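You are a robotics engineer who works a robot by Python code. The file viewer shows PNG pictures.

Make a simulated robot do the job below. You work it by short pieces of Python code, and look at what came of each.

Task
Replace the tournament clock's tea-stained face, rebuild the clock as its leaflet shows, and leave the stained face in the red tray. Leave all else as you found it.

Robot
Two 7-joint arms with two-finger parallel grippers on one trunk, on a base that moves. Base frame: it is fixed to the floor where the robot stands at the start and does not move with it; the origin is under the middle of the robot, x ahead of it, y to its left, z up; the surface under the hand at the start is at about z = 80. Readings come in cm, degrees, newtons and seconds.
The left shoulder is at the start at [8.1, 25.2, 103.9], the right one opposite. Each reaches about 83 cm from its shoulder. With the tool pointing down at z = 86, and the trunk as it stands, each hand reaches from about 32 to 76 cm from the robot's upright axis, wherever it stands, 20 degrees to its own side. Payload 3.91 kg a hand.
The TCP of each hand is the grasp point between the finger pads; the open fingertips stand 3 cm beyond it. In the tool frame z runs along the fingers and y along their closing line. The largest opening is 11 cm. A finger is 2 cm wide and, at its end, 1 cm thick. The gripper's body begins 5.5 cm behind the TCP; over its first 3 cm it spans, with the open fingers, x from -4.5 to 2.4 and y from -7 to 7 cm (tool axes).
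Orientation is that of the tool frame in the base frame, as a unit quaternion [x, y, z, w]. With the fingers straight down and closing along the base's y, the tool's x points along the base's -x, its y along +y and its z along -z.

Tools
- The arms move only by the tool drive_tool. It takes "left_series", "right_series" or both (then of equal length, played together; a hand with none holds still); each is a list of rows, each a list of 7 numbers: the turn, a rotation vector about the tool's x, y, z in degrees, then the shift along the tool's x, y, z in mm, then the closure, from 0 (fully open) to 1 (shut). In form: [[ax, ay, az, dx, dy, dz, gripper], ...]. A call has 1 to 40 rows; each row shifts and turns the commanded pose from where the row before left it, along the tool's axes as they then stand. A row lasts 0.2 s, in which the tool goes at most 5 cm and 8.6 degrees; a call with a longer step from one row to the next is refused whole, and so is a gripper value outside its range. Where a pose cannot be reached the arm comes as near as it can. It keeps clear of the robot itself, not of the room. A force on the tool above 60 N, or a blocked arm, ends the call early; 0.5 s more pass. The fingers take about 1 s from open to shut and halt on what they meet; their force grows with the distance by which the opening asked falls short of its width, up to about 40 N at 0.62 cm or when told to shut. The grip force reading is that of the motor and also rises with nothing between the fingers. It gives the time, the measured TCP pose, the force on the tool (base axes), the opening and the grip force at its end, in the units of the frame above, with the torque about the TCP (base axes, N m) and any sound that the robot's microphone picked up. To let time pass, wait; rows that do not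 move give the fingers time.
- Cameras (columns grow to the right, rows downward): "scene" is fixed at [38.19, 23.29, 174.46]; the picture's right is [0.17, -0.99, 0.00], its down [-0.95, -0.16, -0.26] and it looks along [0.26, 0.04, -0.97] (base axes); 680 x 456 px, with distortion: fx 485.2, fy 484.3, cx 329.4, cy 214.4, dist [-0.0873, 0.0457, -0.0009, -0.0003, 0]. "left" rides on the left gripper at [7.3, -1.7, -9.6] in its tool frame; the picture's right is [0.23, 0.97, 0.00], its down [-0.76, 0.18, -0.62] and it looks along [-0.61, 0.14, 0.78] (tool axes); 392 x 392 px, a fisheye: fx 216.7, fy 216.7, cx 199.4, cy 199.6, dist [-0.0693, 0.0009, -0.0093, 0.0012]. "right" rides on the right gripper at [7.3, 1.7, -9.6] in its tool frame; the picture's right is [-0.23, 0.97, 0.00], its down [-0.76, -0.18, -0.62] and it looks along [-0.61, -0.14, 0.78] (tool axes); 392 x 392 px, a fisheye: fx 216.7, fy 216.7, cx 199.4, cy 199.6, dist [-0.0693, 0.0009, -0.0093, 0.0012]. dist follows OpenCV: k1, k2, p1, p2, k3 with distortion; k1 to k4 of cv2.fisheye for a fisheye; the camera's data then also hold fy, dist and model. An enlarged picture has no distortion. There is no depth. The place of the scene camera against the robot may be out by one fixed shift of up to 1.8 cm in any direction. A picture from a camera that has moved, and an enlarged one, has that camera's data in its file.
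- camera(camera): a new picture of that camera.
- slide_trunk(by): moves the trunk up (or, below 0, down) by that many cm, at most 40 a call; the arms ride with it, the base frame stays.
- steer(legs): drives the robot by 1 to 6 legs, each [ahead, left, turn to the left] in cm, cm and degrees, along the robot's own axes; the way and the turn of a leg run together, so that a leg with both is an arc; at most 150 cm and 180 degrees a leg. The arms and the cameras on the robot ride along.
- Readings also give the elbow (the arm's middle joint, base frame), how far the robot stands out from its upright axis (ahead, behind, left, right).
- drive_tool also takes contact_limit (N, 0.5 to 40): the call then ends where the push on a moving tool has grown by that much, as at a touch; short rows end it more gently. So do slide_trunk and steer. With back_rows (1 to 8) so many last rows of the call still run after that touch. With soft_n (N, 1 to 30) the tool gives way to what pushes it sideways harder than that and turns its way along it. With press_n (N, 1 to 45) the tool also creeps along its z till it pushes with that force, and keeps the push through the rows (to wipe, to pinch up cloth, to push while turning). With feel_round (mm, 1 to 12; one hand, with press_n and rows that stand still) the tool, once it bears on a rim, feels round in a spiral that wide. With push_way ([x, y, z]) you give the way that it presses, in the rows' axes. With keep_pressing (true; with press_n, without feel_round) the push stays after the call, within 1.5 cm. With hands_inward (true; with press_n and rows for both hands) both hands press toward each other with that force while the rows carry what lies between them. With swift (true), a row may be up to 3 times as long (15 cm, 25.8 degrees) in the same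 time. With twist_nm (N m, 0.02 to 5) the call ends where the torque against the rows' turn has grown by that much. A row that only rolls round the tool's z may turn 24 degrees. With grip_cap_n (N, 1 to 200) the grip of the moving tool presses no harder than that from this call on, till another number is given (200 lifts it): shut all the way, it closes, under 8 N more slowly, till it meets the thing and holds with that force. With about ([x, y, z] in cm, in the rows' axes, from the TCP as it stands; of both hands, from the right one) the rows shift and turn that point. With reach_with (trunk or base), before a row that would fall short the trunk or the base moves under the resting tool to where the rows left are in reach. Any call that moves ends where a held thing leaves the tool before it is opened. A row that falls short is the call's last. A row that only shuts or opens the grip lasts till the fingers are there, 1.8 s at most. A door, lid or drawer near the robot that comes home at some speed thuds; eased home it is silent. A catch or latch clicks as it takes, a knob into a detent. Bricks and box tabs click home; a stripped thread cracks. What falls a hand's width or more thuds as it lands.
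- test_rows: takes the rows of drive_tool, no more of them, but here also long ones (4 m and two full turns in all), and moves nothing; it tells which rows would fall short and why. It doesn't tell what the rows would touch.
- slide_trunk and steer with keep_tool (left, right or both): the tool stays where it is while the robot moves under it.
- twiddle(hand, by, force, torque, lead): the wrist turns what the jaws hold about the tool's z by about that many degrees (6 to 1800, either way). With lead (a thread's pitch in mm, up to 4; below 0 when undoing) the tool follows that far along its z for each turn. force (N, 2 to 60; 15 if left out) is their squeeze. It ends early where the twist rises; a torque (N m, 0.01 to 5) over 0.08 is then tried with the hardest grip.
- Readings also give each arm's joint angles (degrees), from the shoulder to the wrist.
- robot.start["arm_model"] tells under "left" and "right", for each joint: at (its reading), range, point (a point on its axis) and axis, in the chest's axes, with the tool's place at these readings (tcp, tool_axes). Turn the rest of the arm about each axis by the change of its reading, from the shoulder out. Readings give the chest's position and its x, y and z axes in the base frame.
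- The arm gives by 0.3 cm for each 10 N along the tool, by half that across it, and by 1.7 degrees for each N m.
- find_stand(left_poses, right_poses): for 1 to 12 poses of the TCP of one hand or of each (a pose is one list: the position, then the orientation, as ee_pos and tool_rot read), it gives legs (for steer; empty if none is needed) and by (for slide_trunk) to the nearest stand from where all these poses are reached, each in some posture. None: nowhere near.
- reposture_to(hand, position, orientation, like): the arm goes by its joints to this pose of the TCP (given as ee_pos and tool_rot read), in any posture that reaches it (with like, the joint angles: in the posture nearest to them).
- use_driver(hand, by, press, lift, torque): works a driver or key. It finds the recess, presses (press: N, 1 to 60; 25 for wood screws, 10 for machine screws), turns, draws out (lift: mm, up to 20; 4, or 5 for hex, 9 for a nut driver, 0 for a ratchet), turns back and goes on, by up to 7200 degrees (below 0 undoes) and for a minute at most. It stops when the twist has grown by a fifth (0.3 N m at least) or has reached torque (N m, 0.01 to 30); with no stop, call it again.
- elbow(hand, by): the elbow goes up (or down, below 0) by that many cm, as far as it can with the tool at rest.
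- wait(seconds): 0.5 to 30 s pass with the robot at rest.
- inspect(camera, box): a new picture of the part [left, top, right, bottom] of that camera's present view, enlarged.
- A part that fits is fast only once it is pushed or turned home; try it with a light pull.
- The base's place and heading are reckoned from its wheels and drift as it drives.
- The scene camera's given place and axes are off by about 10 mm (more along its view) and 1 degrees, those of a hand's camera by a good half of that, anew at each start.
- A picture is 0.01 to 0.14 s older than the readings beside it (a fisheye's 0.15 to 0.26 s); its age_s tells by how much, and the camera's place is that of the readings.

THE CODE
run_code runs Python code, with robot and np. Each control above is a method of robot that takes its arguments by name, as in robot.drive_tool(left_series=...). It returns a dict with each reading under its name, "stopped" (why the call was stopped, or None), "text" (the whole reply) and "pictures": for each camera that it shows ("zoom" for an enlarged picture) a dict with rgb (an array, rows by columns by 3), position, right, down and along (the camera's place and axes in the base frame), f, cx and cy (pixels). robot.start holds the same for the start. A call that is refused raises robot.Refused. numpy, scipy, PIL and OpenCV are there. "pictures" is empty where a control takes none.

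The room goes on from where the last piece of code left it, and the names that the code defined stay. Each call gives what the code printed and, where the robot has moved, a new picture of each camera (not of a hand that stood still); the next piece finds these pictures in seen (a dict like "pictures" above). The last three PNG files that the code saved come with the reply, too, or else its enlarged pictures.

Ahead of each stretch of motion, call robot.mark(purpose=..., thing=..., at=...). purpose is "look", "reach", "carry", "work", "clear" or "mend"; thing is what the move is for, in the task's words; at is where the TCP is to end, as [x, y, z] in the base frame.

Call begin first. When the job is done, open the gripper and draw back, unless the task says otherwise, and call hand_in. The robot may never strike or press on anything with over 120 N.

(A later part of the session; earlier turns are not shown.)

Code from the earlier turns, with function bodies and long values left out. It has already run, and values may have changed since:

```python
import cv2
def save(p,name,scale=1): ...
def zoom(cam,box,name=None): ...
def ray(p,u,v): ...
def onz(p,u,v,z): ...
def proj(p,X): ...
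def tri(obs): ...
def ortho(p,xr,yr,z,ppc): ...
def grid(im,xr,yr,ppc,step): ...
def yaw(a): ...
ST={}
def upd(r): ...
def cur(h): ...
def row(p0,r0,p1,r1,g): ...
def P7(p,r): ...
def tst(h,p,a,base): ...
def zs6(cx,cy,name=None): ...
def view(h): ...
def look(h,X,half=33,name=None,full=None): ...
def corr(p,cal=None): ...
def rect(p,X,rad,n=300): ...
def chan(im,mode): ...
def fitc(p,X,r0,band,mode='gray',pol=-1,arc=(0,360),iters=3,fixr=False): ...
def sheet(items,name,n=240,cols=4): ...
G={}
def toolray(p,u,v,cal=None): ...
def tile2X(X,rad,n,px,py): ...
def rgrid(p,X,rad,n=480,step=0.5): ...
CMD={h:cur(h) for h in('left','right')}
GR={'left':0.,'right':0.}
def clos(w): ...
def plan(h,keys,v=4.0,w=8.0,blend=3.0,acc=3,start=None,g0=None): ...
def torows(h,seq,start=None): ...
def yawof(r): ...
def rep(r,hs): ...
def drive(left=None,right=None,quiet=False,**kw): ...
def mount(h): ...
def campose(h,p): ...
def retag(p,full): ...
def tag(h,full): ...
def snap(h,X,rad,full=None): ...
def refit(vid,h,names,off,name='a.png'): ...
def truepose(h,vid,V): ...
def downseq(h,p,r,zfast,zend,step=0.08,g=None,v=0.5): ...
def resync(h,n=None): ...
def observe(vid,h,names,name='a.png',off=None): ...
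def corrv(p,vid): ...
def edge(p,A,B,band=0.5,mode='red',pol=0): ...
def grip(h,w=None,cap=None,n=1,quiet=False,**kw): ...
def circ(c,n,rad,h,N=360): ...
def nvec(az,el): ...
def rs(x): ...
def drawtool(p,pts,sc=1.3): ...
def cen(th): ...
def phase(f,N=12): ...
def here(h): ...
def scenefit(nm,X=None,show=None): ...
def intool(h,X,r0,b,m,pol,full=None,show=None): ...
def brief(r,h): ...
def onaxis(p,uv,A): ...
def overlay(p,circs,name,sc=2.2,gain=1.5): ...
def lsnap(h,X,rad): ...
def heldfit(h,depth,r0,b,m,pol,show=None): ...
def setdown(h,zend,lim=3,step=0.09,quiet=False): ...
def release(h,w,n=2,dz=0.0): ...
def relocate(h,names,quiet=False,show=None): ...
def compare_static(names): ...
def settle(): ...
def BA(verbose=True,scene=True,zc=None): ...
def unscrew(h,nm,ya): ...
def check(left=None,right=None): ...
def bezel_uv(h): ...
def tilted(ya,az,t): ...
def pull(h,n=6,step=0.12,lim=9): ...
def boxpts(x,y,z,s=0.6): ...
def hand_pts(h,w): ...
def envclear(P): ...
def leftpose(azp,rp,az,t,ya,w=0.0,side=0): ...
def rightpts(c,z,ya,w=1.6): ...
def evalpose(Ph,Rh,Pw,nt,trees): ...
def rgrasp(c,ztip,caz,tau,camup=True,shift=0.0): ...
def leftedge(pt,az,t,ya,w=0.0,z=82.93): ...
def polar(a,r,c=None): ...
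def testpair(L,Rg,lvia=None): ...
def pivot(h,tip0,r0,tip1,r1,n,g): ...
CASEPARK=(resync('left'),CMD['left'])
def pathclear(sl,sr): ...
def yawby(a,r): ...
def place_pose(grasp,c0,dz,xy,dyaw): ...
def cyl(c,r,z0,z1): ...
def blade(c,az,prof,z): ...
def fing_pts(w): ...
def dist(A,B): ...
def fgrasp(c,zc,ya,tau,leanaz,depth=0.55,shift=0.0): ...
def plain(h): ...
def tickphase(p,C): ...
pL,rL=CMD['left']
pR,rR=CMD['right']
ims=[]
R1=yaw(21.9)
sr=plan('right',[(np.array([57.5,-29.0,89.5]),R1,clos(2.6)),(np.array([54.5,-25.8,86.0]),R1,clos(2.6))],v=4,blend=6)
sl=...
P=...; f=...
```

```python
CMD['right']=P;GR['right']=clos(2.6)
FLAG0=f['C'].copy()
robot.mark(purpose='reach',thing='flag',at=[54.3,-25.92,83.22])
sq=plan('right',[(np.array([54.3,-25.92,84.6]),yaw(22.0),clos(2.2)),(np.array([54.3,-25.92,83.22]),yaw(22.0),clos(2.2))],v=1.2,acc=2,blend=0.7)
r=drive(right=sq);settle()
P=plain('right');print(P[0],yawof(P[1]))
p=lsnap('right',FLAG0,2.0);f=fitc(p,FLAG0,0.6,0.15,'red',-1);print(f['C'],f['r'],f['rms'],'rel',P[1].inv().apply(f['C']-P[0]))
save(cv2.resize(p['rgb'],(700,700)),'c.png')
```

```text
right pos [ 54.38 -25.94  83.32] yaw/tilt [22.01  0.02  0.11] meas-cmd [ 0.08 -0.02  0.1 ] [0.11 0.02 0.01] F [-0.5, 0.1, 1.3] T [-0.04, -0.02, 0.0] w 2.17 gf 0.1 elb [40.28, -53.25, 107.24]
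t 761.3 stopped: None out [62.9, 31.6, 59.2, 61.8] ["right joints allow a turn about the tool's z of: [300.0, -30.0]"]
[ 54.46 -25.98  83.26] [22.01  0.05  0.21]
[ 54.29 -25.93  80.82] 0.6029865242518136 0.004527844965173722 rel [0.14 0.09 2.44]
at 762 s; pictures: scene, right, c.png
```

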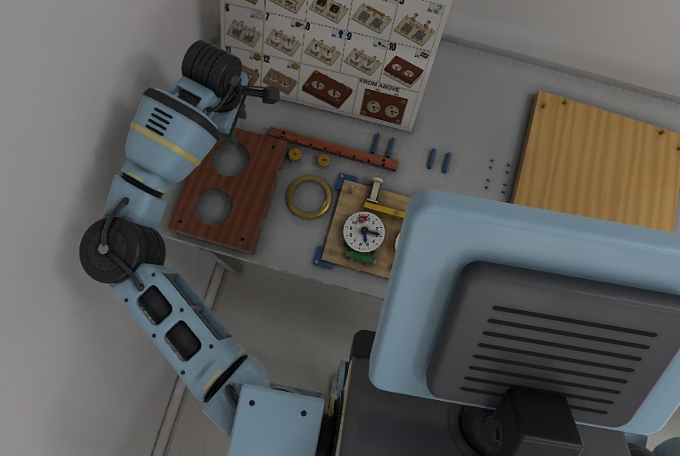

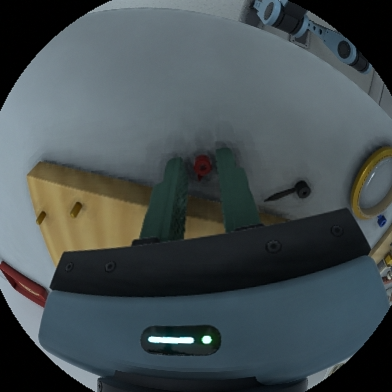

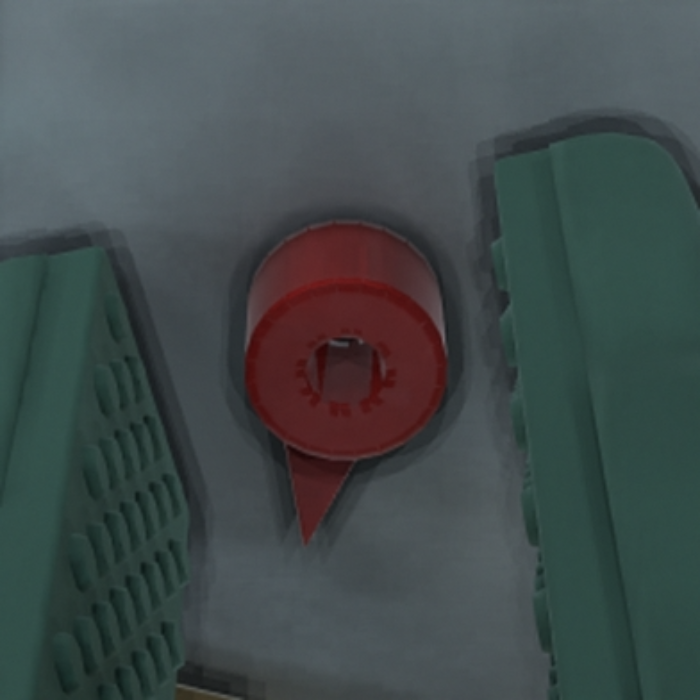

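```python
r=grip('right',cap=25);settle()
P=plain('right');CMD['right']=(P[0]*0.5+0.5*np.array([54.42,-25.96,83.26]),P[1])
p=lsnap('right',FLAG0,2.0);f=fitc(p,FLAG0,0.6,0.15,'red',-1);print(f['C'],f['r'],f['rms'],'rel',P[1].inv().apply(f['C']-P[0]))
save(np.hstack([cv2.resize(p['rgb'],(560,560)),rgrid(p,np.r_[FLAG0[:2],80.13],2.0,n=560)]),'c.png')
print(ST['right_gripper_width'])
```

```text
right pos [ 54.38 -25.93  83.34] yaw/tilt [22.01 -0.09  0.13] meas-cmd [ 0.08 -0.01  0.12] [ 0.13 -0.09  0.01] F [1.0, -0.7, 0.6] T [0.03, 0.02, 0.02] w 1.03 gf 22.2 elb [40.28, -53.25, 107.24]
t 763.4 stopped: None out [62.9, 31.6, 59.2, 61.8] ["right joints allow a turn about the tool's z of: [300.0, -30.0]"]
[ 54.31 -26.    80.82] 0.6014702740667898 0.00654002948373178 rel [0.15 0.02 2.44]
1.03
at 764 s; pictures: scene, right, c.png
```

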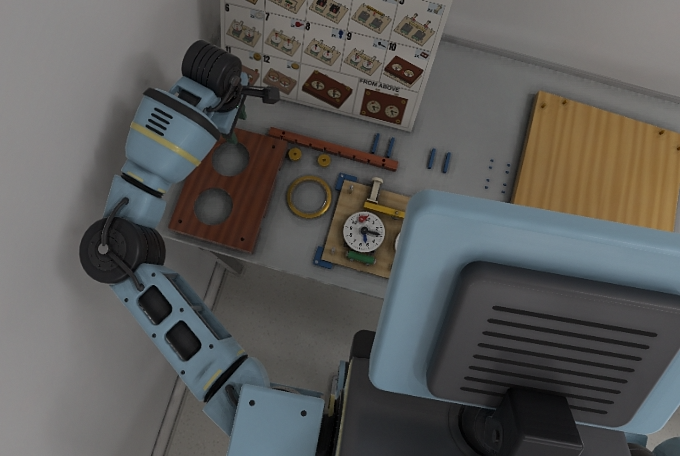

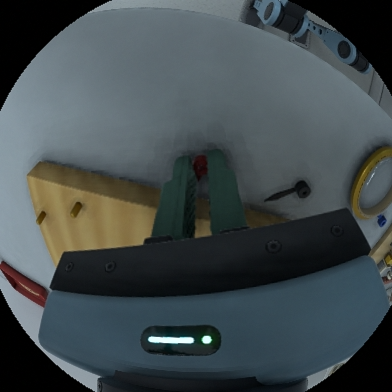

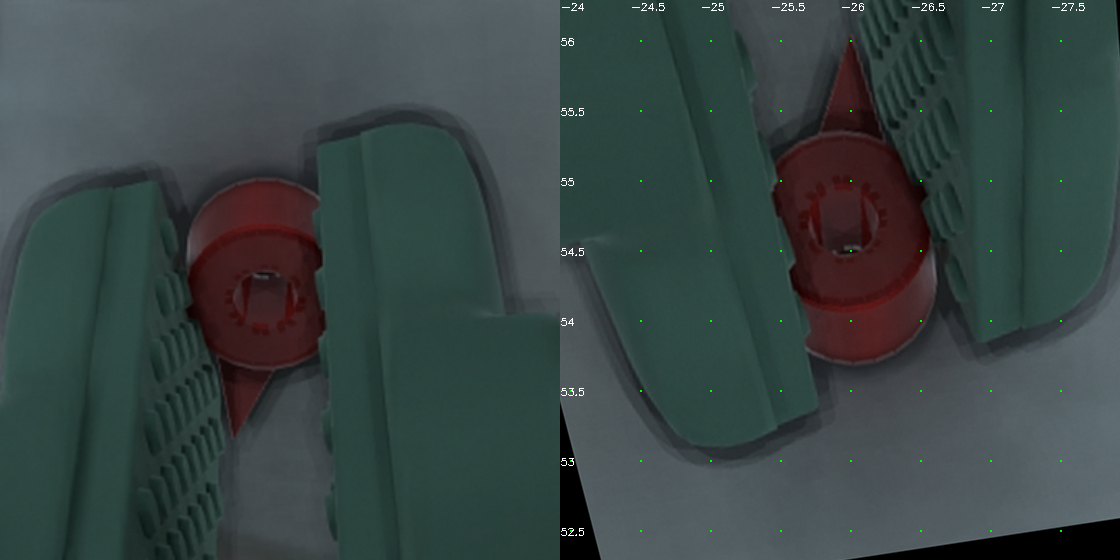

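```python
REL=np.array([0.15,0.02,2.44]);YF=-27.9
def over(X,ya,rel,ztcp):
    o=yaw(ya).apply(rel);return np.r_[X[:2]-o[:2],ztcp]
T=over(G['fR'],YF,REL,88.4)
robot.mark(purpose='carry',thing='flag',at=list(over(G['fR'],YF,REL,86.2)))
p0=CMD['right'][0]
sq=plan('right',[(p0+[0,0.5,6.0],None,None),(T+[0,-1,1.6],yaw(YF),None),(T,yaw(YF),None)],v=3.6,blend=[4,2.5])
if check(right=sq):
    r=drive(right=sq);settle()
    P=plain('right');print(P[0],yawof(P[1]))
    p=lsnap('right',np.r_[60.2,9.5,83.5],3.0);save(p['rgb'],'c.png',2)
```

```text
test: every row is in reach
right pos [61.26  9.69 88.37] yaw/tilt [-28.13   0.08  -0.33] meas-cmd [ 0.39  0.08 -0.03] [-0.33  0.08 -0.23] F [-0.1, -0.2, 0.3] T [-0.02, -0.01, -0.01] w 1.03 gf 22.1 elb [57.63, -20.41, 113.33]
t 767.3 stopped: None out [62.9, 31.5, 59.2, 31.1] ["right joints allow a turn about the tool's z of: [210.0, -110.0]"]
[61.17  9.59 88.36] [-27.96  -0.11  -0.2 ]
at 768 s; pictures: scene, right, c.png
```

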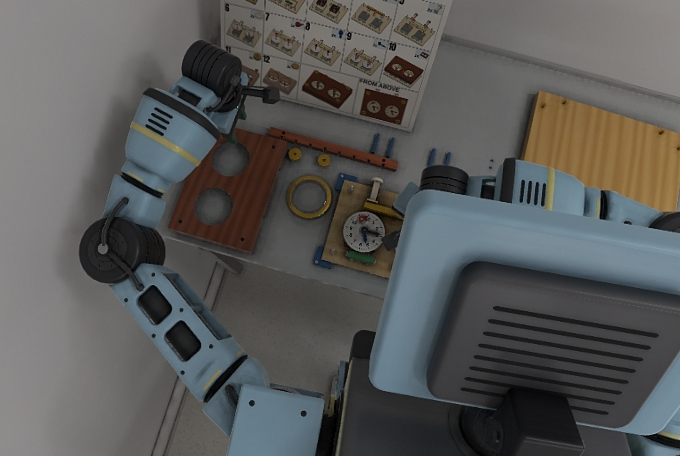

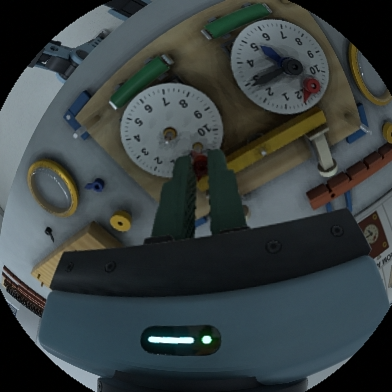

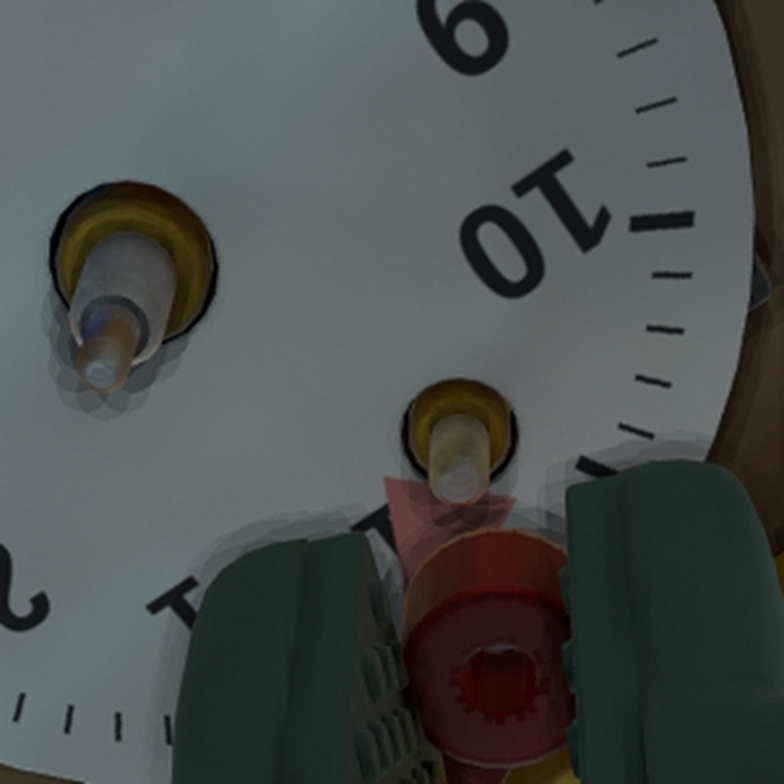

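```python
P=relocate('right',['hL','fL'],show='a.png')
for nm,arc in [('hR',(60,330)),('hL',(0,360))]:
    X=np.r_[G[nm][:2],82.93];p=lsnap('right',X,4.6);f=fitc(p,X,4.03,0.25,'gray',-1,arc=arc);print(nm,f['C'],round(f['r'],3),round(f['rms'],4))
X=np.r_[G['fR'][:2],82.93];pz=lsnap('right',X+[0,0,.4],1.0)
f1=fitc(pz,X,0.36,0.12,'yel',-1,arc=(60,260));print('collar',f1['C'],f1['r'],f1['rms'])
Xh=np.r_[G['hR'][:2],82.93];ph=lsnap('right',Xh+[0,0,.7],1.2)
f2=fitc(ph,Xh,0.5,0.12,'yel',-1,arc=(60,280));print('collar h',f2['C'],f2['r'],f2['rms'])
print(heldfit('right',2.44,0.6,0.15,'red',-1))
save(np.hstack([rgrid(pz,np.r_[G['fR'][:2],83.6],0.8,n=520,step=0.25),rgrid(pz,np.r_[G['fR'][:2],82.93],0.8,n=520,step=0.25),cv2.resize(ph['rgb'],(520,520))]),'c.png')
```

```text
reloc right [61.16  9.74 88.35] [-27.97  -0.1   -0.21] corr [-0.01  0.01 -0.01  0.03  0.2   0.  ] res 0.5 [('hL', 0.61), ('fL', 0.61)]
hR [58.47  8.91 82.93] 4.024 0.0043
hL [59.48 19.24 82.93] 4.035 0.0073
collar [60.72  9.76 82.93] 0.35182507437557636 0.006330623981146033
collar h [58.46  8.94 82.93] 0.5048962183279746 0.007653719739770304
(array([0.15, 0.02, 2.44]), array([0.15, 0.01, 2.44]), np.float64(0.6))
at 768 s; pictures: a.png, c.png
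```

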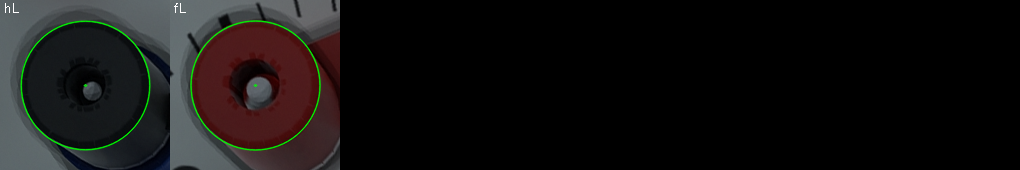

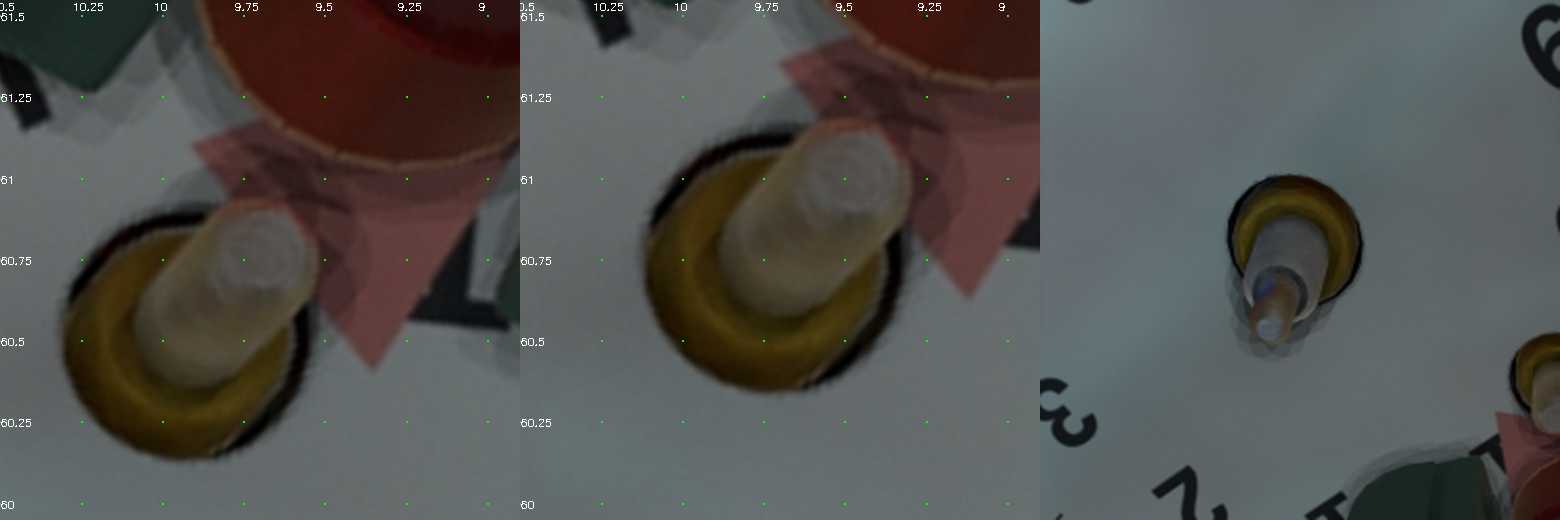

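```python
CMD['right']=P
PIN=np.array([60.76,9.70,83.6])
T=over(PIN,YF,REL,87.05)
sq=plan('right',[(T+[0,0,0.7],yaw(YF),None),(T,yaw(YF),None)],v=0.6,acc=2,blend=0.4)
r=drive(right=sq);settle()
P=relocate('right',['hL','fL'])
def hubs(P,rel): return P[0]+P[1].apply(rel)
print('hub top',hubs(P,REL),'bottom',hubs(P,REL+[0,0,.82]))
Xh=np.r_[G['hR'][:2],82.93];ph=lsnap('right',Xh+[0,0,.7],1.2)
f2=fitc(ph,Xh,0.5,0.12,'yel',-1,arc=(60,280));print('collar h',f2['C'],f2['r'],f2['rms'])
X=np.r_[G['hR'][:2],82.93];p=lsnap('right',X,4.6);f=fitc(p,X,4.03,0.25,'gray',-1,arc=(60,330));print(f['C'],round(f['r'],3),round(f['rms'],4))
p=lsnap('right',np.r_[60.2,9.5,83.5],2.4);save(p['rgb'],'c.png',2)
```

```text
right pos [60.73  9.42 87.03] yaw/tilt [-28.13   0.25  -0.06] meas-cmd [-0.15 -0.19 -0.02] [-0.06  0.25 -0.23] F [0.1, -0.1, 1.4] T [0.03, -0.02, 0.02] w 1.03 gf 22.0 elb [57.91, -20.37, 112.86]
t 769.2 stopped: None out [62.9, 31.5, 59.2, 31.2] ["right joints allow a turn about the tool's z of: [220.0, -110.0]"]
reloc right [60.8   9.53 87.05] [-28.04   0.21   0.03] corr [-0.01  0.01 -0.01 -0.03  0.1  -0.03] res 0.5 [('hL', 0.62), ('fL', 0.62)]
hub top [60.67  9.62 84.61] bottom [60.67  9.62 83.79]
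collar h [58.43  8.94 82.93] 0.49578175143196423 0.0055930337252489415
[58.44  8.9  82.93] 4.023 0.0046
at 770 s; pictures: scene, right, c.png
```

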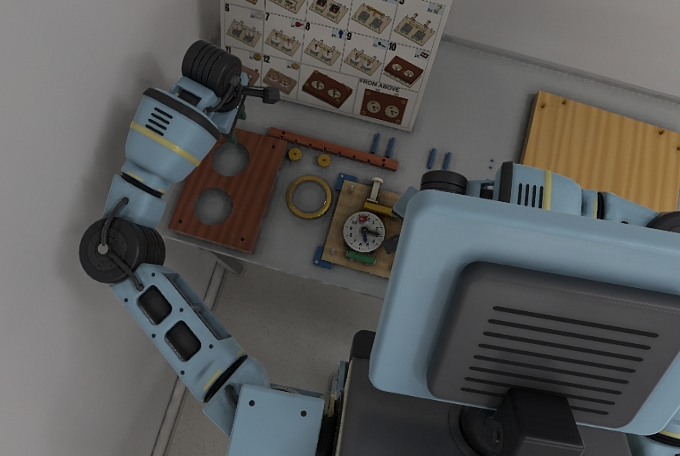

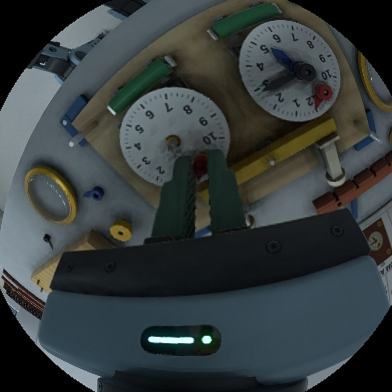

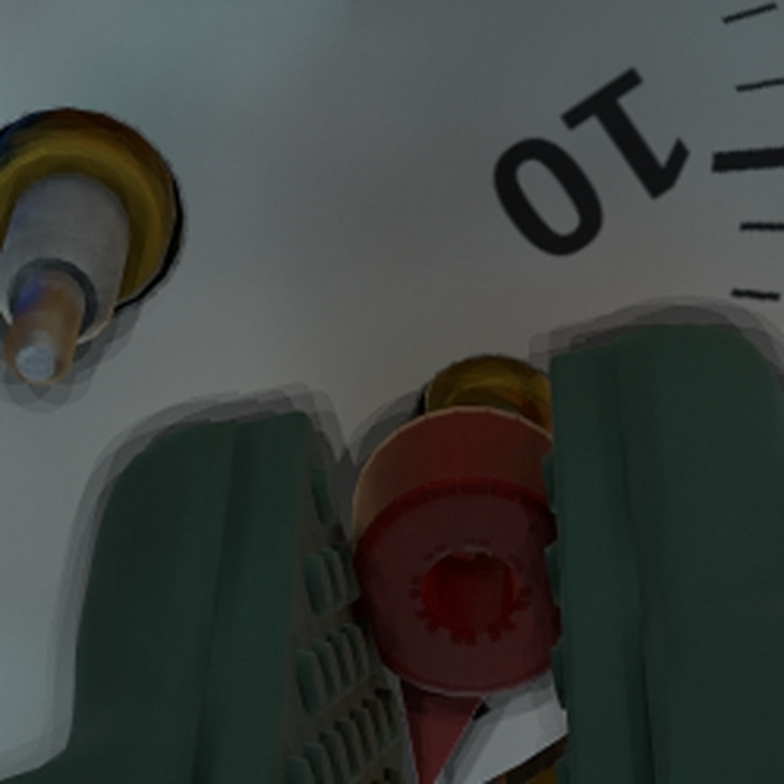

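```python
CMD['right']=P
p1=P[0]+[0.05,0.06,-0.06]
sq=[(p1,P[1],1.0)]+[(np.r_[p1[:2],z],P[1],1.0) for z in np.arange(86.9,86.14,-0.075)]
r=drive(right=sq,contact_limit=4);print(r['text'][-600:]);settle()
print(ST['right_mean force'])
P=relocate('right',['hL','fL'])
print('hub top',hubs(P,REL),'bottom',hubs(P,REL+[0,0,.82]));print(heldfit('right',2.44,0.6,0.15,'red',-1))
ph=lsnap('right',Xh+[0,0,.7],1.2)
f2=fitc(ph,Xh,0.5,0.12,'yel',-1,arc=(60,280));print('collar h',f2['C'],f2['r'],f2['rms'])
p=lsnap('right',np.r_[60.2,9.5,83.5],2.4);save(p['rgb'],'c.png',2)
```

```text
right pos [60.79  9.6  86.37] yaw/tilt [-28.13   0.22   0.06] meas-cmd [-0.06  0.01  0.22] [ 0.03  0.01 -0.09] F [0.5, -0.2, 3.1] T [-0.02, 0.03, -0.02] w 1.03 gf 22.0 elb [57.81, -20.29, 112.22]
t 772.3 stopped: None out [62.9, 31.5, 59.2, 31.2] ["right joints allow a turn about the tool's z of: [220.0, -110.0]", 'heard: snap']
 9.6, 86.37]
right_tool_rot: [0.243, 0.97, 0.0, -0.002]
right_ft_force: [0.5, -0.2, 3.1]
right_torque: [-0.02, 0.03, -0.02]
right_gripper_width: 1.03
right_grip_force: 22.0
right_joint angles: [139.0, 0.0, -104.0, 93.7, -74.7, 75.5, -62.3]
right_elbow: [57.81, -20.29, 112.22]
right joints allow a turn about the tool's z of: [220.0, -110.0]
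trunk travel left (down, up): [-30.1, 21.3]
robot x, y, heading: [17.29, 2.17, -0.2]
stands out: [62.9, 31.5, 59.2, 31.2]
chest position: [23.98, 1.97, 105.2]
chest axes: [[0.834, -0.0025, -0.5517], [0.003, 1.0, 0.0001], [0.5517, -0.0017, 0.834]]
heard: snap
[0.19, -0.35, 3.05]
reloc right [60.8   9.6  86.41] [-27.99   0.19   0.02] corr [-0.01  0.01 -0.02 -0.    0.02 -0.05] res 0.5 [('hL', 0.62), ('fL', 0.62)]
hub top [60.67  9.69 83.97] bottom [60.66  9.69 83.15]
(array([0.15, 0.01, 2.44]), array([0.12, 0.01, 2.49]), np.float64(0.598))
collar h [58.44  8.86 82.93] 0.49668311936824716 0.007169822768265693
at 773 s; pictures: scene, right, c.png
```

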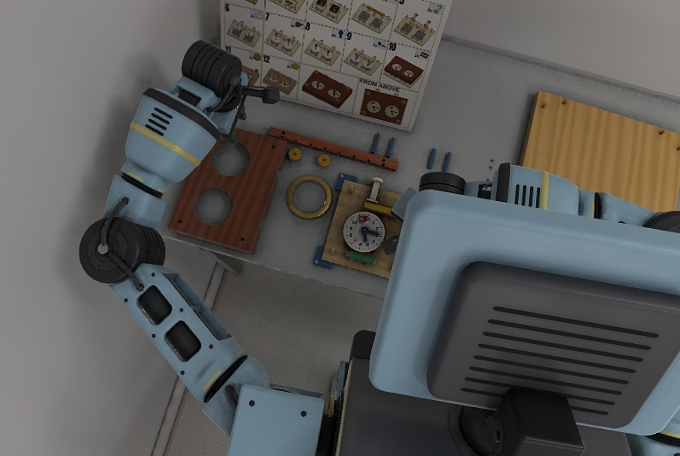

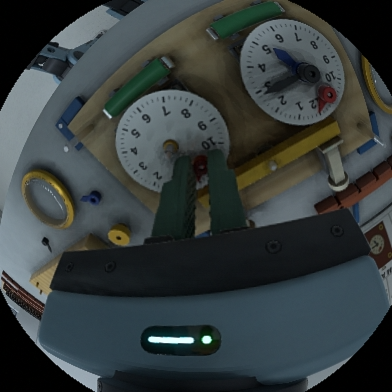

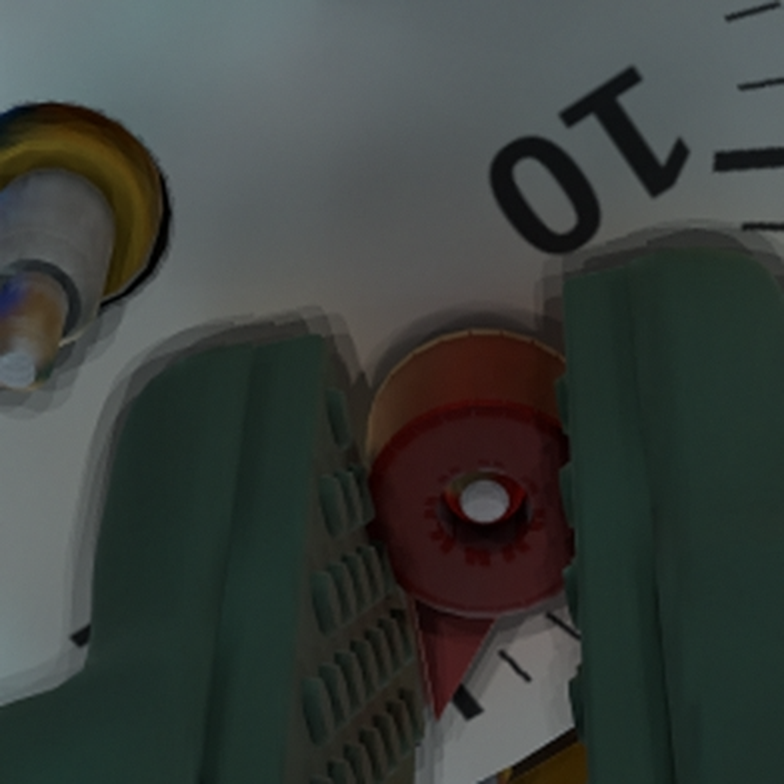

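```python
def facefit(h,arcR=(60,330),arcL=(0,360)):
    out=[]
    for nm,arc in [('hR',arcR),('hL',arcL)]:
        X=np.r_[G[nm][:2],82.93];p=lsnap(h,X,4.6);f=fitc(p,X,4.03,0.25,'gray',-1,arc=arc);o=p['position']
        Cs=o+(f['C']-o)*4.03/f['r'];out.append(Cs);print(nm,f['C'],round(f['r'],3),round(f['rms'],4),'scaled',Cs)
    return out
facefit('right')
robot.mark(purpose='work',thing='flag',at=[60.8,9.6,86.2])
p0,r0=CMD['right']
r=drive(right=[(p0-[0,0,0.07*(i+1)],r0,1.0) for i in range(3)],contact_limit=7);settle();print(ST['right_mean force'])
P=relocate('right',['hL','fL']);facefit('right');print(heldfit('right',2.44,0.6,0.15,'red',-1))
A=lsnap('right',np.r_[60.2,9.5,83.5],2.4);save(A['rgb'],'c.png',2)
```

```text
hR [58.45  8.81 82.93] 4.039 0.0048 scaled [58.44  8.83 82.96]
hL [59.47 19.24 82.93] 4.055 0.0072 scaled [59.45 19.21 83.01]
right pos [60.79  9.6  86.36] yaw/tilt [-28.13   0.22   0.06] meas-cmd [-0.06  0.01  0.42] [ 0.03  0.01 -0.09] F [0.2, -1.4, 6.2] T [-0.04, 0.0, -0.01] w 1.03 gf 22.7 elb [57.81, -20.29, 112.22]
t 773.6 stopped: None out [62.8, 31.5, 59.2, 31.2] ["right joints allow a turn about the tool's z of: [220.0, -110.0]"]
[0.06, -0.4, 6.43]
reloc right [60.8  9.6 86.4] [-27.98   0.17   0.06] corr [-0.01  0.01 -0.02 -0.    0.02 -0.05] res 0.5 [('hL', 0.62), ('fL', 0.62)]
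hR [58.46  8.82 82.93] 4.043 0.0041 scaled [58.45  8.84 82.97]
hL [59.47 19.24 82.93] 4.052 0.0071 scaled [59.45 19.21 83.  ]
(array([0.15, 0.01, 2.44]), array([0.13, 0.01, 2.47]), np.float64(0.599))
at 774 s; pictures: scene, c.png
```

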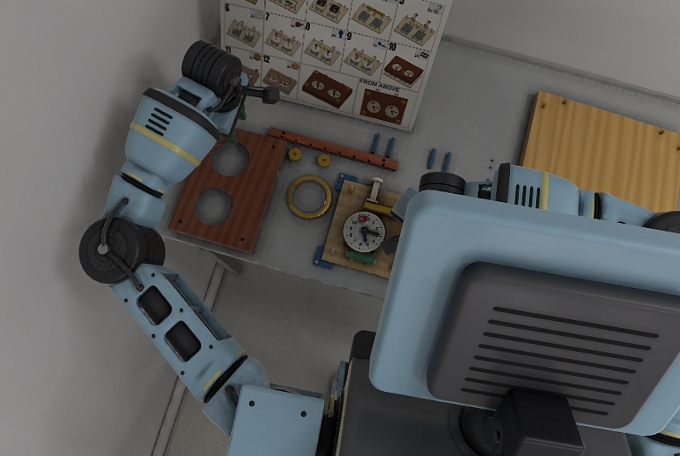

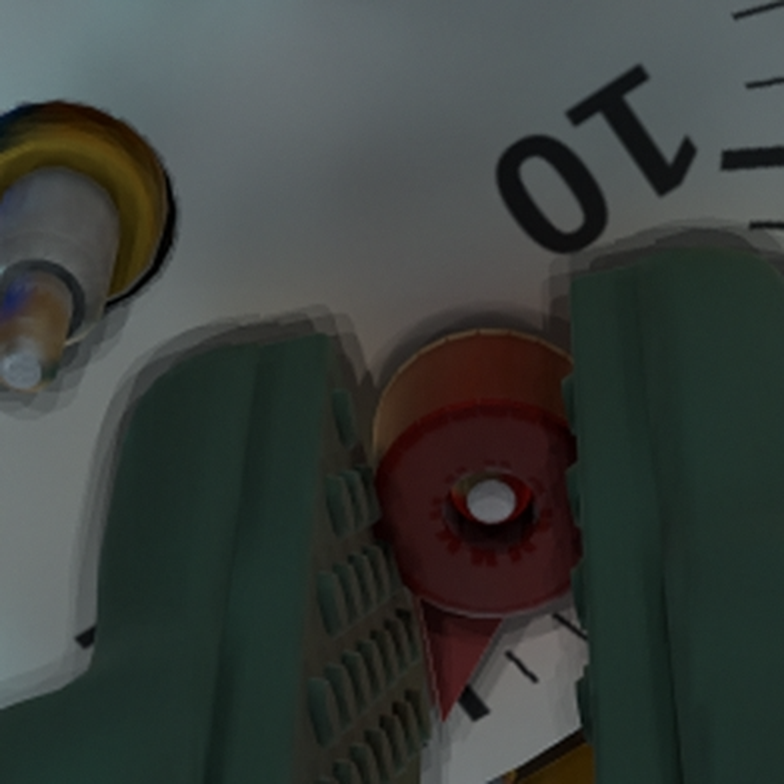

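```python
def pintip(h,Xtop,r0,mode,pol,rp=0.11):
    p=lsnap(h,Xtop,1.0);f=fitc(p,Xtop,r0,0.15,mode,pol)
    o=p['position'];d=f['C']-o;best=None
    for dz in np.arange(0.0,0.6,0.05):
        X=o+(f['C']-[0,0,dz]-o)*(f['C'][2]-o[2])/(f['C'][2]-dz-o[2])
        g=fitc(p,X,rp,0.05,'gray',-1,iters=2);sc=g['rms']+0.5*abs(g['r']-rp)+0.02*(1-len(g['E'])/120)
        if best is None or sc<best[0]: best=(sc,g)
    g=best[1];ro,rd=ray(p,*g['uv']);t=((f['C']-ro)[:2]@rd[:2])/(rd[:2]@rd[:2]);return round(f['C'][2]-(ro+t*rd)[2],3),round(g['r'],3),round(f['r'],3)
print('right',pintip('right',hubs(P,REL),0.6,'red',-1),'left',pintip('right',G['fL'],0.6,'red',-1))
p0,r0=CMD['right']
r=drive(right=[(p0+[0,0,z],r0,1.0) for z in(0.2,0.4,0.52,0.62)],contact_limit=12);settle();print(ST['right_mean force'])
P=relocate('right',['hL','fL']);facefit('right');print('right',pintip('right',hubs(P,REL),0.6,'red',-1))
B=lsnap('right',np.r_[60.2,9.5,83.7],2.4);save(B['rgb'],'c.png',2)
```

```text
right (np.float64(0.07), np.float64(0.117), np.float64(0.597)) left (np.float64(0.094), np.float64(0.12), np.float64(0.618))
right pos [60.74  9.64 86.66] yaw/tilt [-28.02   0.19   0.17] meas-cmd [-0.11  0.05  0.1 ] [ 0.14 -0.02  0.02] F [0.5, 0.0, -0.2] T [0.05, 0.01, -0.01] w 1.03 gf 22.1 elb [58.13, -20.57, 112.4]
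t 775.2 stopped: None out [62.9, 31.5, 59.2, 31.2] ["right joints allow a turn about the tool's z of: [220.0, -110.0]"]
[-0.17, -0.12, -0.33]
reloc right [60.82  9.63 86.54] [-28.11   0.24   0.19] corr [ 0.    0.   -0.1  -0.03  0.09  0.08] res 0.2 [('hL', 0.61), ('fL', 0.61)]
hR [58.49  8.83 82.93] 4.069 0.0059 scaled [58.46  8.88 83.06]
hL [59.48 19.25 82.93] 4.027 0.008 scaled [59.49 19.25 82.92]
right (np.float64(0.071), np.float64(0.117), np.float64(0.597))
at 776 s; pictures: scene, c.png
```

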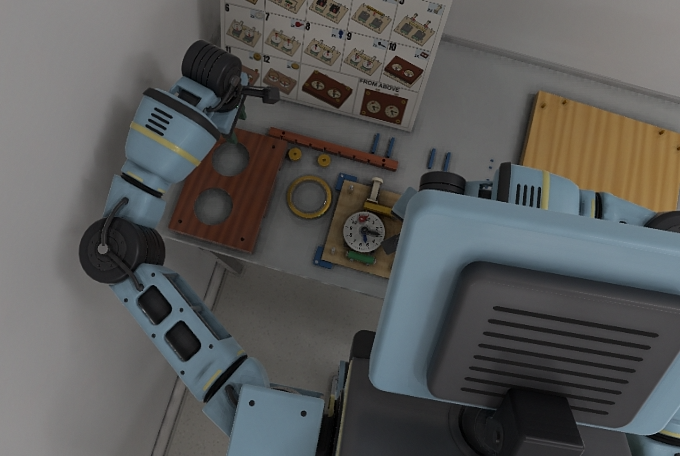

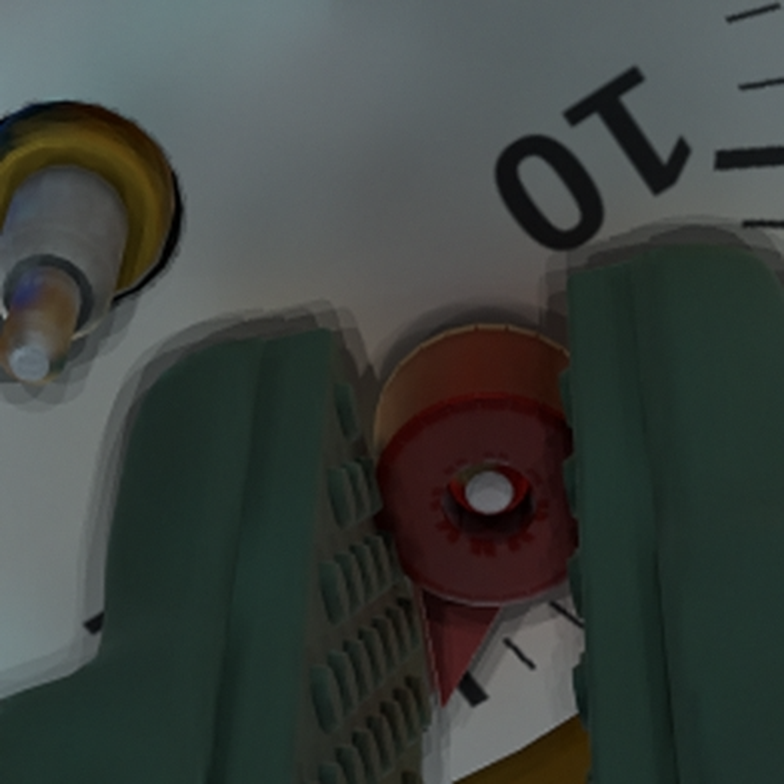

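```python
p0,r0=CMD['right']
robot.mark(purpose='clear',thing='flag',at=[60.8,9.6,88.5])
r=drive(right=[(p0-[0,0,0.15],r0,1.0),(p0-[0,0,0.3],r0,1.0),(p0-[0,0,0.3],r0,clos(1.9))])
CMD['right']=(np.array([60.8,9.6,86.26]),CMD['right'][1])
robot.mark(purpose='reach',thing='hour hand',at=[57.5,-1.95,85.8])
sq=plan('right',[(np.array([60.8,9.6,89.2]),None,None),(np.array([57.6,-1.4,89.0]),yaw(42),clos(2.6)),(np.array([57.5,-1.95,85.8]),yaw(45),clos(2.6))],v=3.0,blend=[1.5,2.5])
if check(right=sq):
    r=drive(right=sq);settle()
    P=plain('right');print(P[0],yawof(P[1]))
    X=np.array([57.5,-1.95,80.82]);p=lsnap('right',X,2.7)
    f=fitc(p,X,0.69,0.3,'blue',-1);f=fitc(p,f['C'],0.69,0.15,'blue',-1);print(f['C'],f['r'],f['rms'])
    save(np.hstack([cv2.resize(p['rgb'],(560,560)),rgrid(p,np.r_[f['C'][:2],80.15],2.7,n=560)]),'c.png')
```

```text
right pos [60.75  9.53 86.4 ] yaw/tilt [-28.13   0.22   0.06] meas-cmd [-0.1  -0.06  0.14] [ 0.03  0.01 -0.09] F [1.1, 0.8, 0.4] T [0.01, 0.0, -0.03] w 1.95 gf 0.1 elb [57.85, -20.44, 112.18]
t 776.6 stopped: None out [62.9, 31.5, 59.2, 31.2] ["right joints allow a turn about the tool's z of: [220.0, -110.0]"]
test: every row is in reach
right pos [57.54 -1.93 85.83] yaw/tilt [44.92 -0.12  0.3 ] meas-cmd [0.04 0.02 0.03] [ 0.3  -0.12 -0.08] F [0.6, 0.7, 0.2] T [0.02, 0.01, -0.02] w 2.58 gf 0.1 elb [57.01, -32.46, 110.23]
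t 780.0 stopped: None out [62.9, 31.6, 59.2, 40.6] ["right joints allow a turn about the tool's z of: [320.0, -40.0]"]
[57.5  -2.   85.85] [44.95  0.15  0.3 ]
[57.3  -2.08 80.82] 0.7016864146049924 0.0023489351558519944
at 781 s; pictures: scene, right, c.png
```

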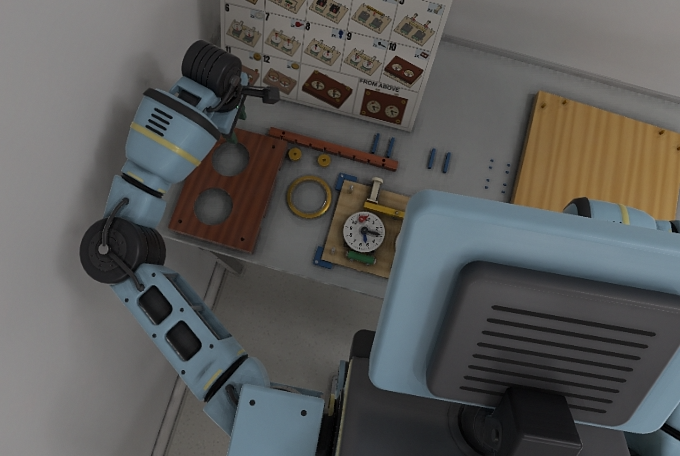

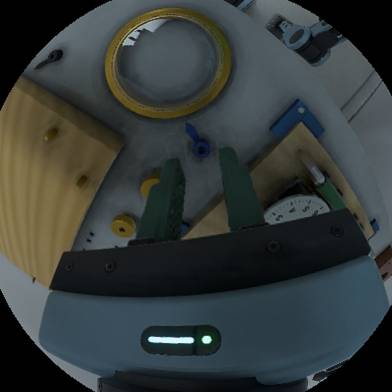

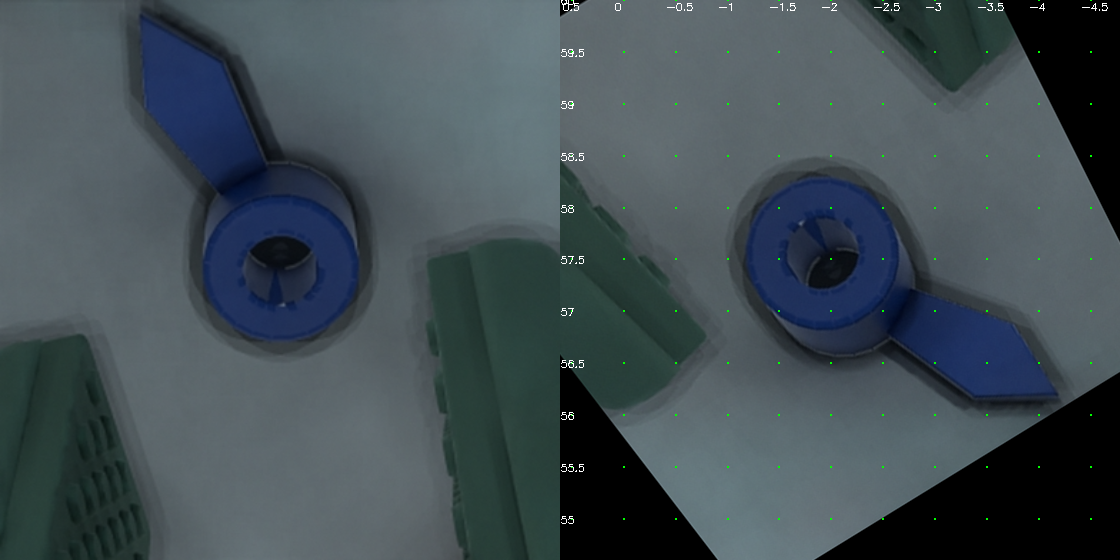

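```python
CMD['right']=P;GR['right']=clos(2.6)
H0=f['C'].copy()
robot.mark(purpose='reach',thing='hour hand',at=[57.32,-2.07,83.22])
sq=plan('right',[(np.array([57.33,-2.07,84.6]),yaw(45.0),clos(2.25)),(np.array([57.33,-2.07,83.22]),yaw(45.0),clos(2.25))],v=1.2,acc=2,blend=0.7)
r=drive(right=sq);settle()
P=plain('right');print(P[0],yawof(P[1]))
p=lsnap('right',H0,2.6);f=fitc(p,H0,0.7,0.15,'blue',-1);rel=P[1].inv().apply(f['C']-P[0]);print(f['C'],f['r'],f['rms'],'rel',rel)
if np.abs(rel[:2]).max()<0.25 and 2.3<rel[2]<2.6:
    r=grip('right',cap=25);settle()
    P=plain('right');print(P[0],yawof(P[1]))
    p=lsnap('right',H0,2.6);f=fitc(p,H0,0.7,0.15,'blue',-1);rel=P[1].inv().apply(f['C']-P[0]);print(f['C'],f['r'],f['rms'],'rel',rel)
save(np.hstack([cv2.resize(p['rgb'],(560,560)),rgrid(p,np.r_[f['C'][:2],80.15],2.7,n=560)]),'c.png')
```

```text
right pos [57.44 -2.12 83.23] yaw/tilt [44.92 -0.09 -0.21] meas-cmd [ 0.11 -0.05  0.01] [-0.21 -0.09 -0.08] F [-0.3, 0.2, -0.6] T [-0.02, 0.01, 0.0] w 2.29 gf 0.1 elb [57.59, -31.86, 109.46]
t 781.8 stopped: None out [62.9, 31.5, 59.2, 40.2] ["right joints allow a turn about the tool's z of: [300.0, -40.0]"]
[57.43 -2.04 83.19] [44.91 -0.1  -0.27]
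[57.35 -2.19 80.82] 0.6989961108432164 0.0038158053700227956 rel [ 0.16 -0.04  2.37]
right pos [57.41 -2.12 83.24] yaw/tilt [44.82 -0.09 -0.21] meas-cmd [ 0.08 -0.05  0.02] [-0.21 -0.09 -0.18] F [-0.5, 0.0, -0.2] T [0.02, -0.01, 0.0] w 1.3 gf 22.7 elb [57.59, -31.86, 109.46]
t 783.4 stopped: None out [62.9, 31.5, 59.2, 40.2] ["right joints allow a turn about the tool's z of: [300.0, -40.0]"]
[57.43 -2.05 83.19] [44.91 -0.1  -0.27]
[57.32 -2.17 80.82] 0.7040082155356997 0.004457472545774777 rel [0.16 0.   2.37]
at 784 s; pictures: scene, right, c.png
```

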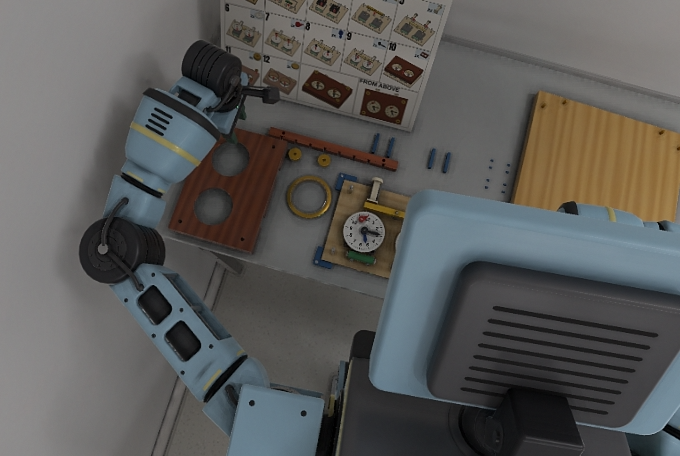

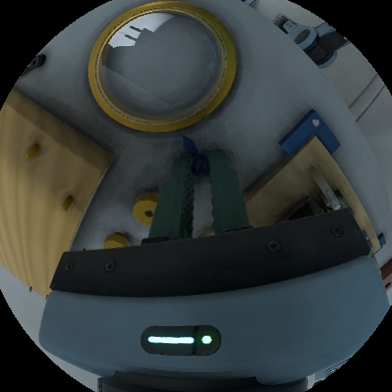

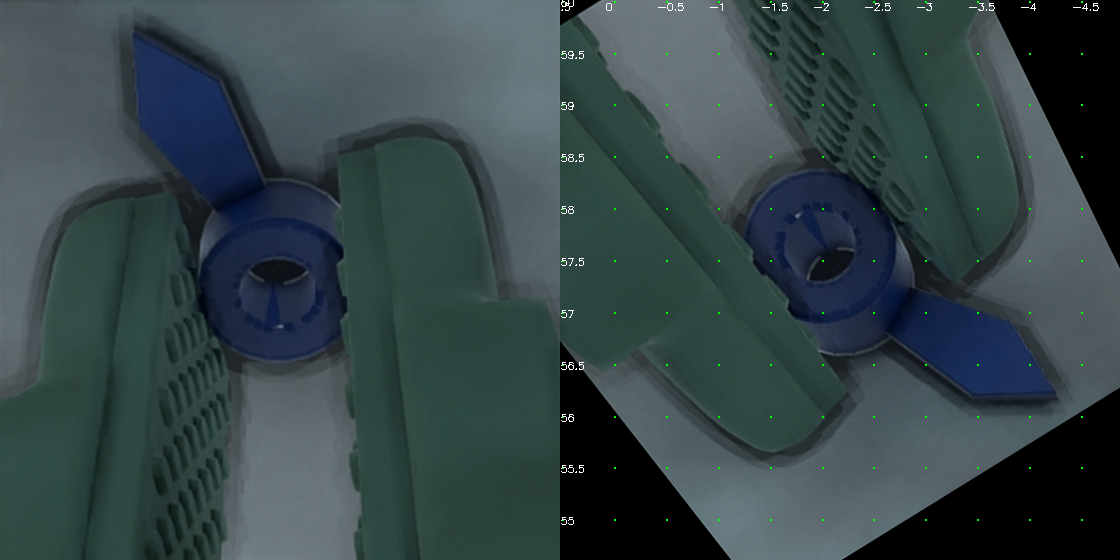

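```python
CMD['right']=P
REL=np.array([0.13,0.0,2.42]);YH=0.5
ARB=np.array([58.49,8.83,84.45])
T=over(ARB,YH,REL,88.3)
robot.mark(purpose='carry',thing='hour hand',at=list(over(ARB,YH,REL,86.2)))
p0=CMD['right'][0]
sq=plan('right',[(p0+[0,0.2,6.3],yaw(40),None),(T+[0,-0.3,1.5],yaw(YH),None),(T,yaw(YH),None)],v=3.0,blend=[3,1.5])
if check(right=sq):
    r=drive(right=sq);settle()
    P=relocate('right',['hL','fL']);facefit('right',arcR=(70,290))
    print('hub top',hubs(P,REL),'bottom',hubs(P,REL+[0,0,.82]));print(heldfit('right',2.42,0.7,0.15,'blue',-1))
    p=lsnap('right',np.r_[58.5,8.85,84.2],2.6);save(p['rgb'],'c.png',2)
```

```text
test: every row is in reach
right pos [58.57  8.7  88.33] yaw/tilt [ 0.57  0.   -0.  ] meas-cmd [-0.05 -0.13  0.03] [-0.   -0.    0.07] F [-1.0, -0.2, 0.4] T [0.0, 0.02, 0.0] w 1.3 gf 23.8 elb [57.75, -21.59, 112.65]
t 786.3 stopped: None out [62.9, 31.6, 59.2, 31.2] ["right joints allow a turn about the tool's z of: [230.0, -80.0]"]
reloc right [58.59  8.8  88.23] [ 0.65 -0.    0.04] corr [ 0.    0.    0.01 -0.11  0.15  0.08] res 0.1 [('hL', 0.61), ('fL', 0.61)]
hR [58.47  8.88 82.93] 4.01 0.0034 scaled [58.51  8.87 82.85]
hL [59.48 19.24 82.93] 4.028 0.0068 scaled [59.49 19.24 82.92]
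hub top [58.46  8.8  85.81] bottom [58.46  8.8  84.99]
(array([0.13, 0.01, 2.42]), array([0.22, 0.03, 2.26]), np.float64(0.709))
at 787 s; pictures: scene, right, c.png
```

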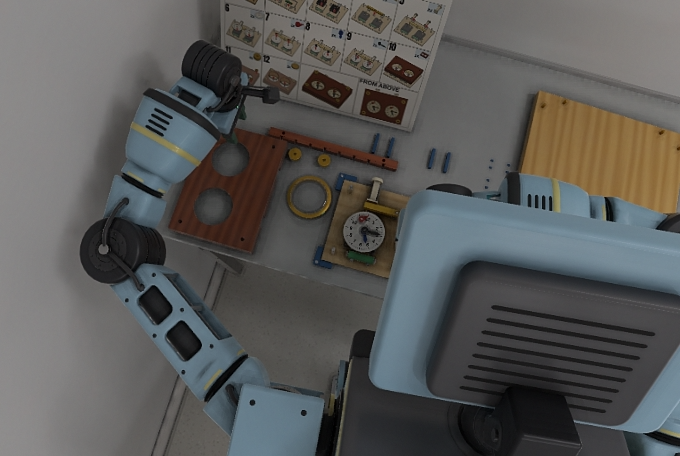

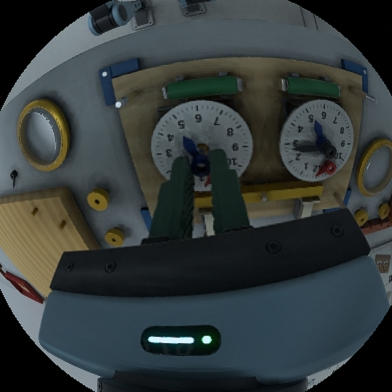

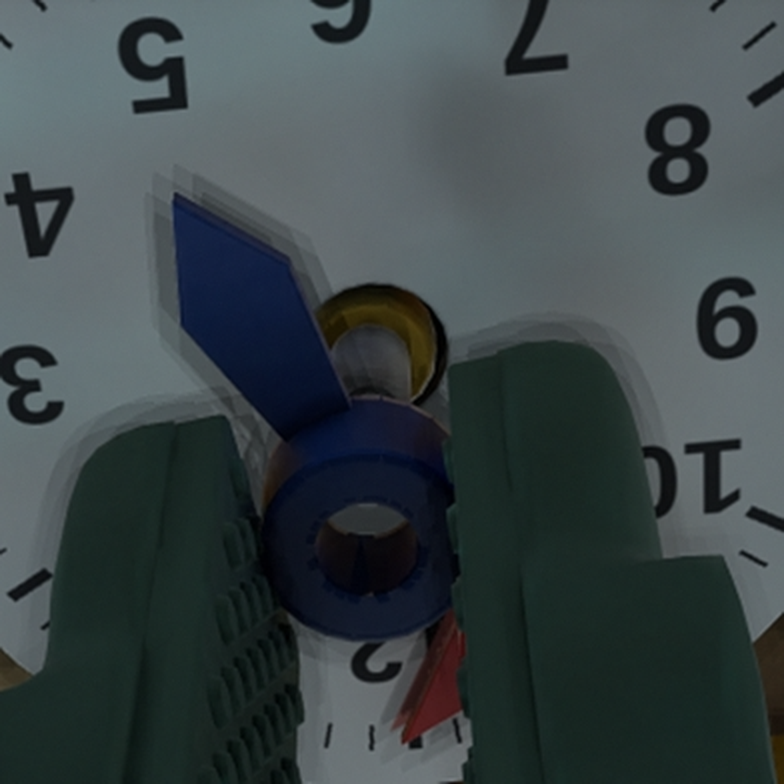

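```python
CMD['right']=P
p1=P[0]+[0.01,0.03,0]
sq=[(np.r_[p1[:2],z],P[1],1.0) for z in np.linspace(P[0][2],87.1,7)[1:]]
r=drive(right=sq,contact_limit=4);settle()
P=relocate('right',['hL','fL']);facefit('right',arcR=(70,290))
print('hub top',hubs(P,REL),'bottom',hubs(P,REL+[0,0,.82]))
p=lsnap('right',np.r_[58.5,8.85,84.45],1.2);save(np.hstack([cv2.resize(p['rgb'],(560,560)),rgrid(p,np.r_[58.5,8.85,84.45],1.0,n=560,step=0.25)]),'c.png')
```

```text
right pos [58.54  8.8  87.16] yaw/tilt [ 0.57  0.   -0.  ] meas-cmd [-0.06 -0.03  0.06] [-0.04  0.   -0.08] F [-0.1, 0.5, -0.5] T [-0.01, 0.02, -0.01] w 1.3 gf 23.3 elb [57.71, -21.39, 112.15]
t 788.4 stopped: None out [62.9, 31.5, 59.2, 31.2] ["right joints allow a turn about the tool's z of: [240.0, -80.0]"]
reloc right [58.54  8.83 87.27] [ 0.69 -0.07  0.01] corr [-0.01  0.01  0.03 -0.11 -0.03 -0.06] res 0.4 [('hL', 0.62), ('fL', 0.62)]
hR [58.46  8.8  82.93] 4.034 0.0034 scaled [58.45  8.8  82.94]
hL [59.47 19.22 82.93] 4.056 0.0086 scaled [59.42 19.16 83.02]
hub top [58.41  8.82 84.84] bottom [58.41  8.82 84.02]
at 789 s; pictures: scene, right, c.png
```

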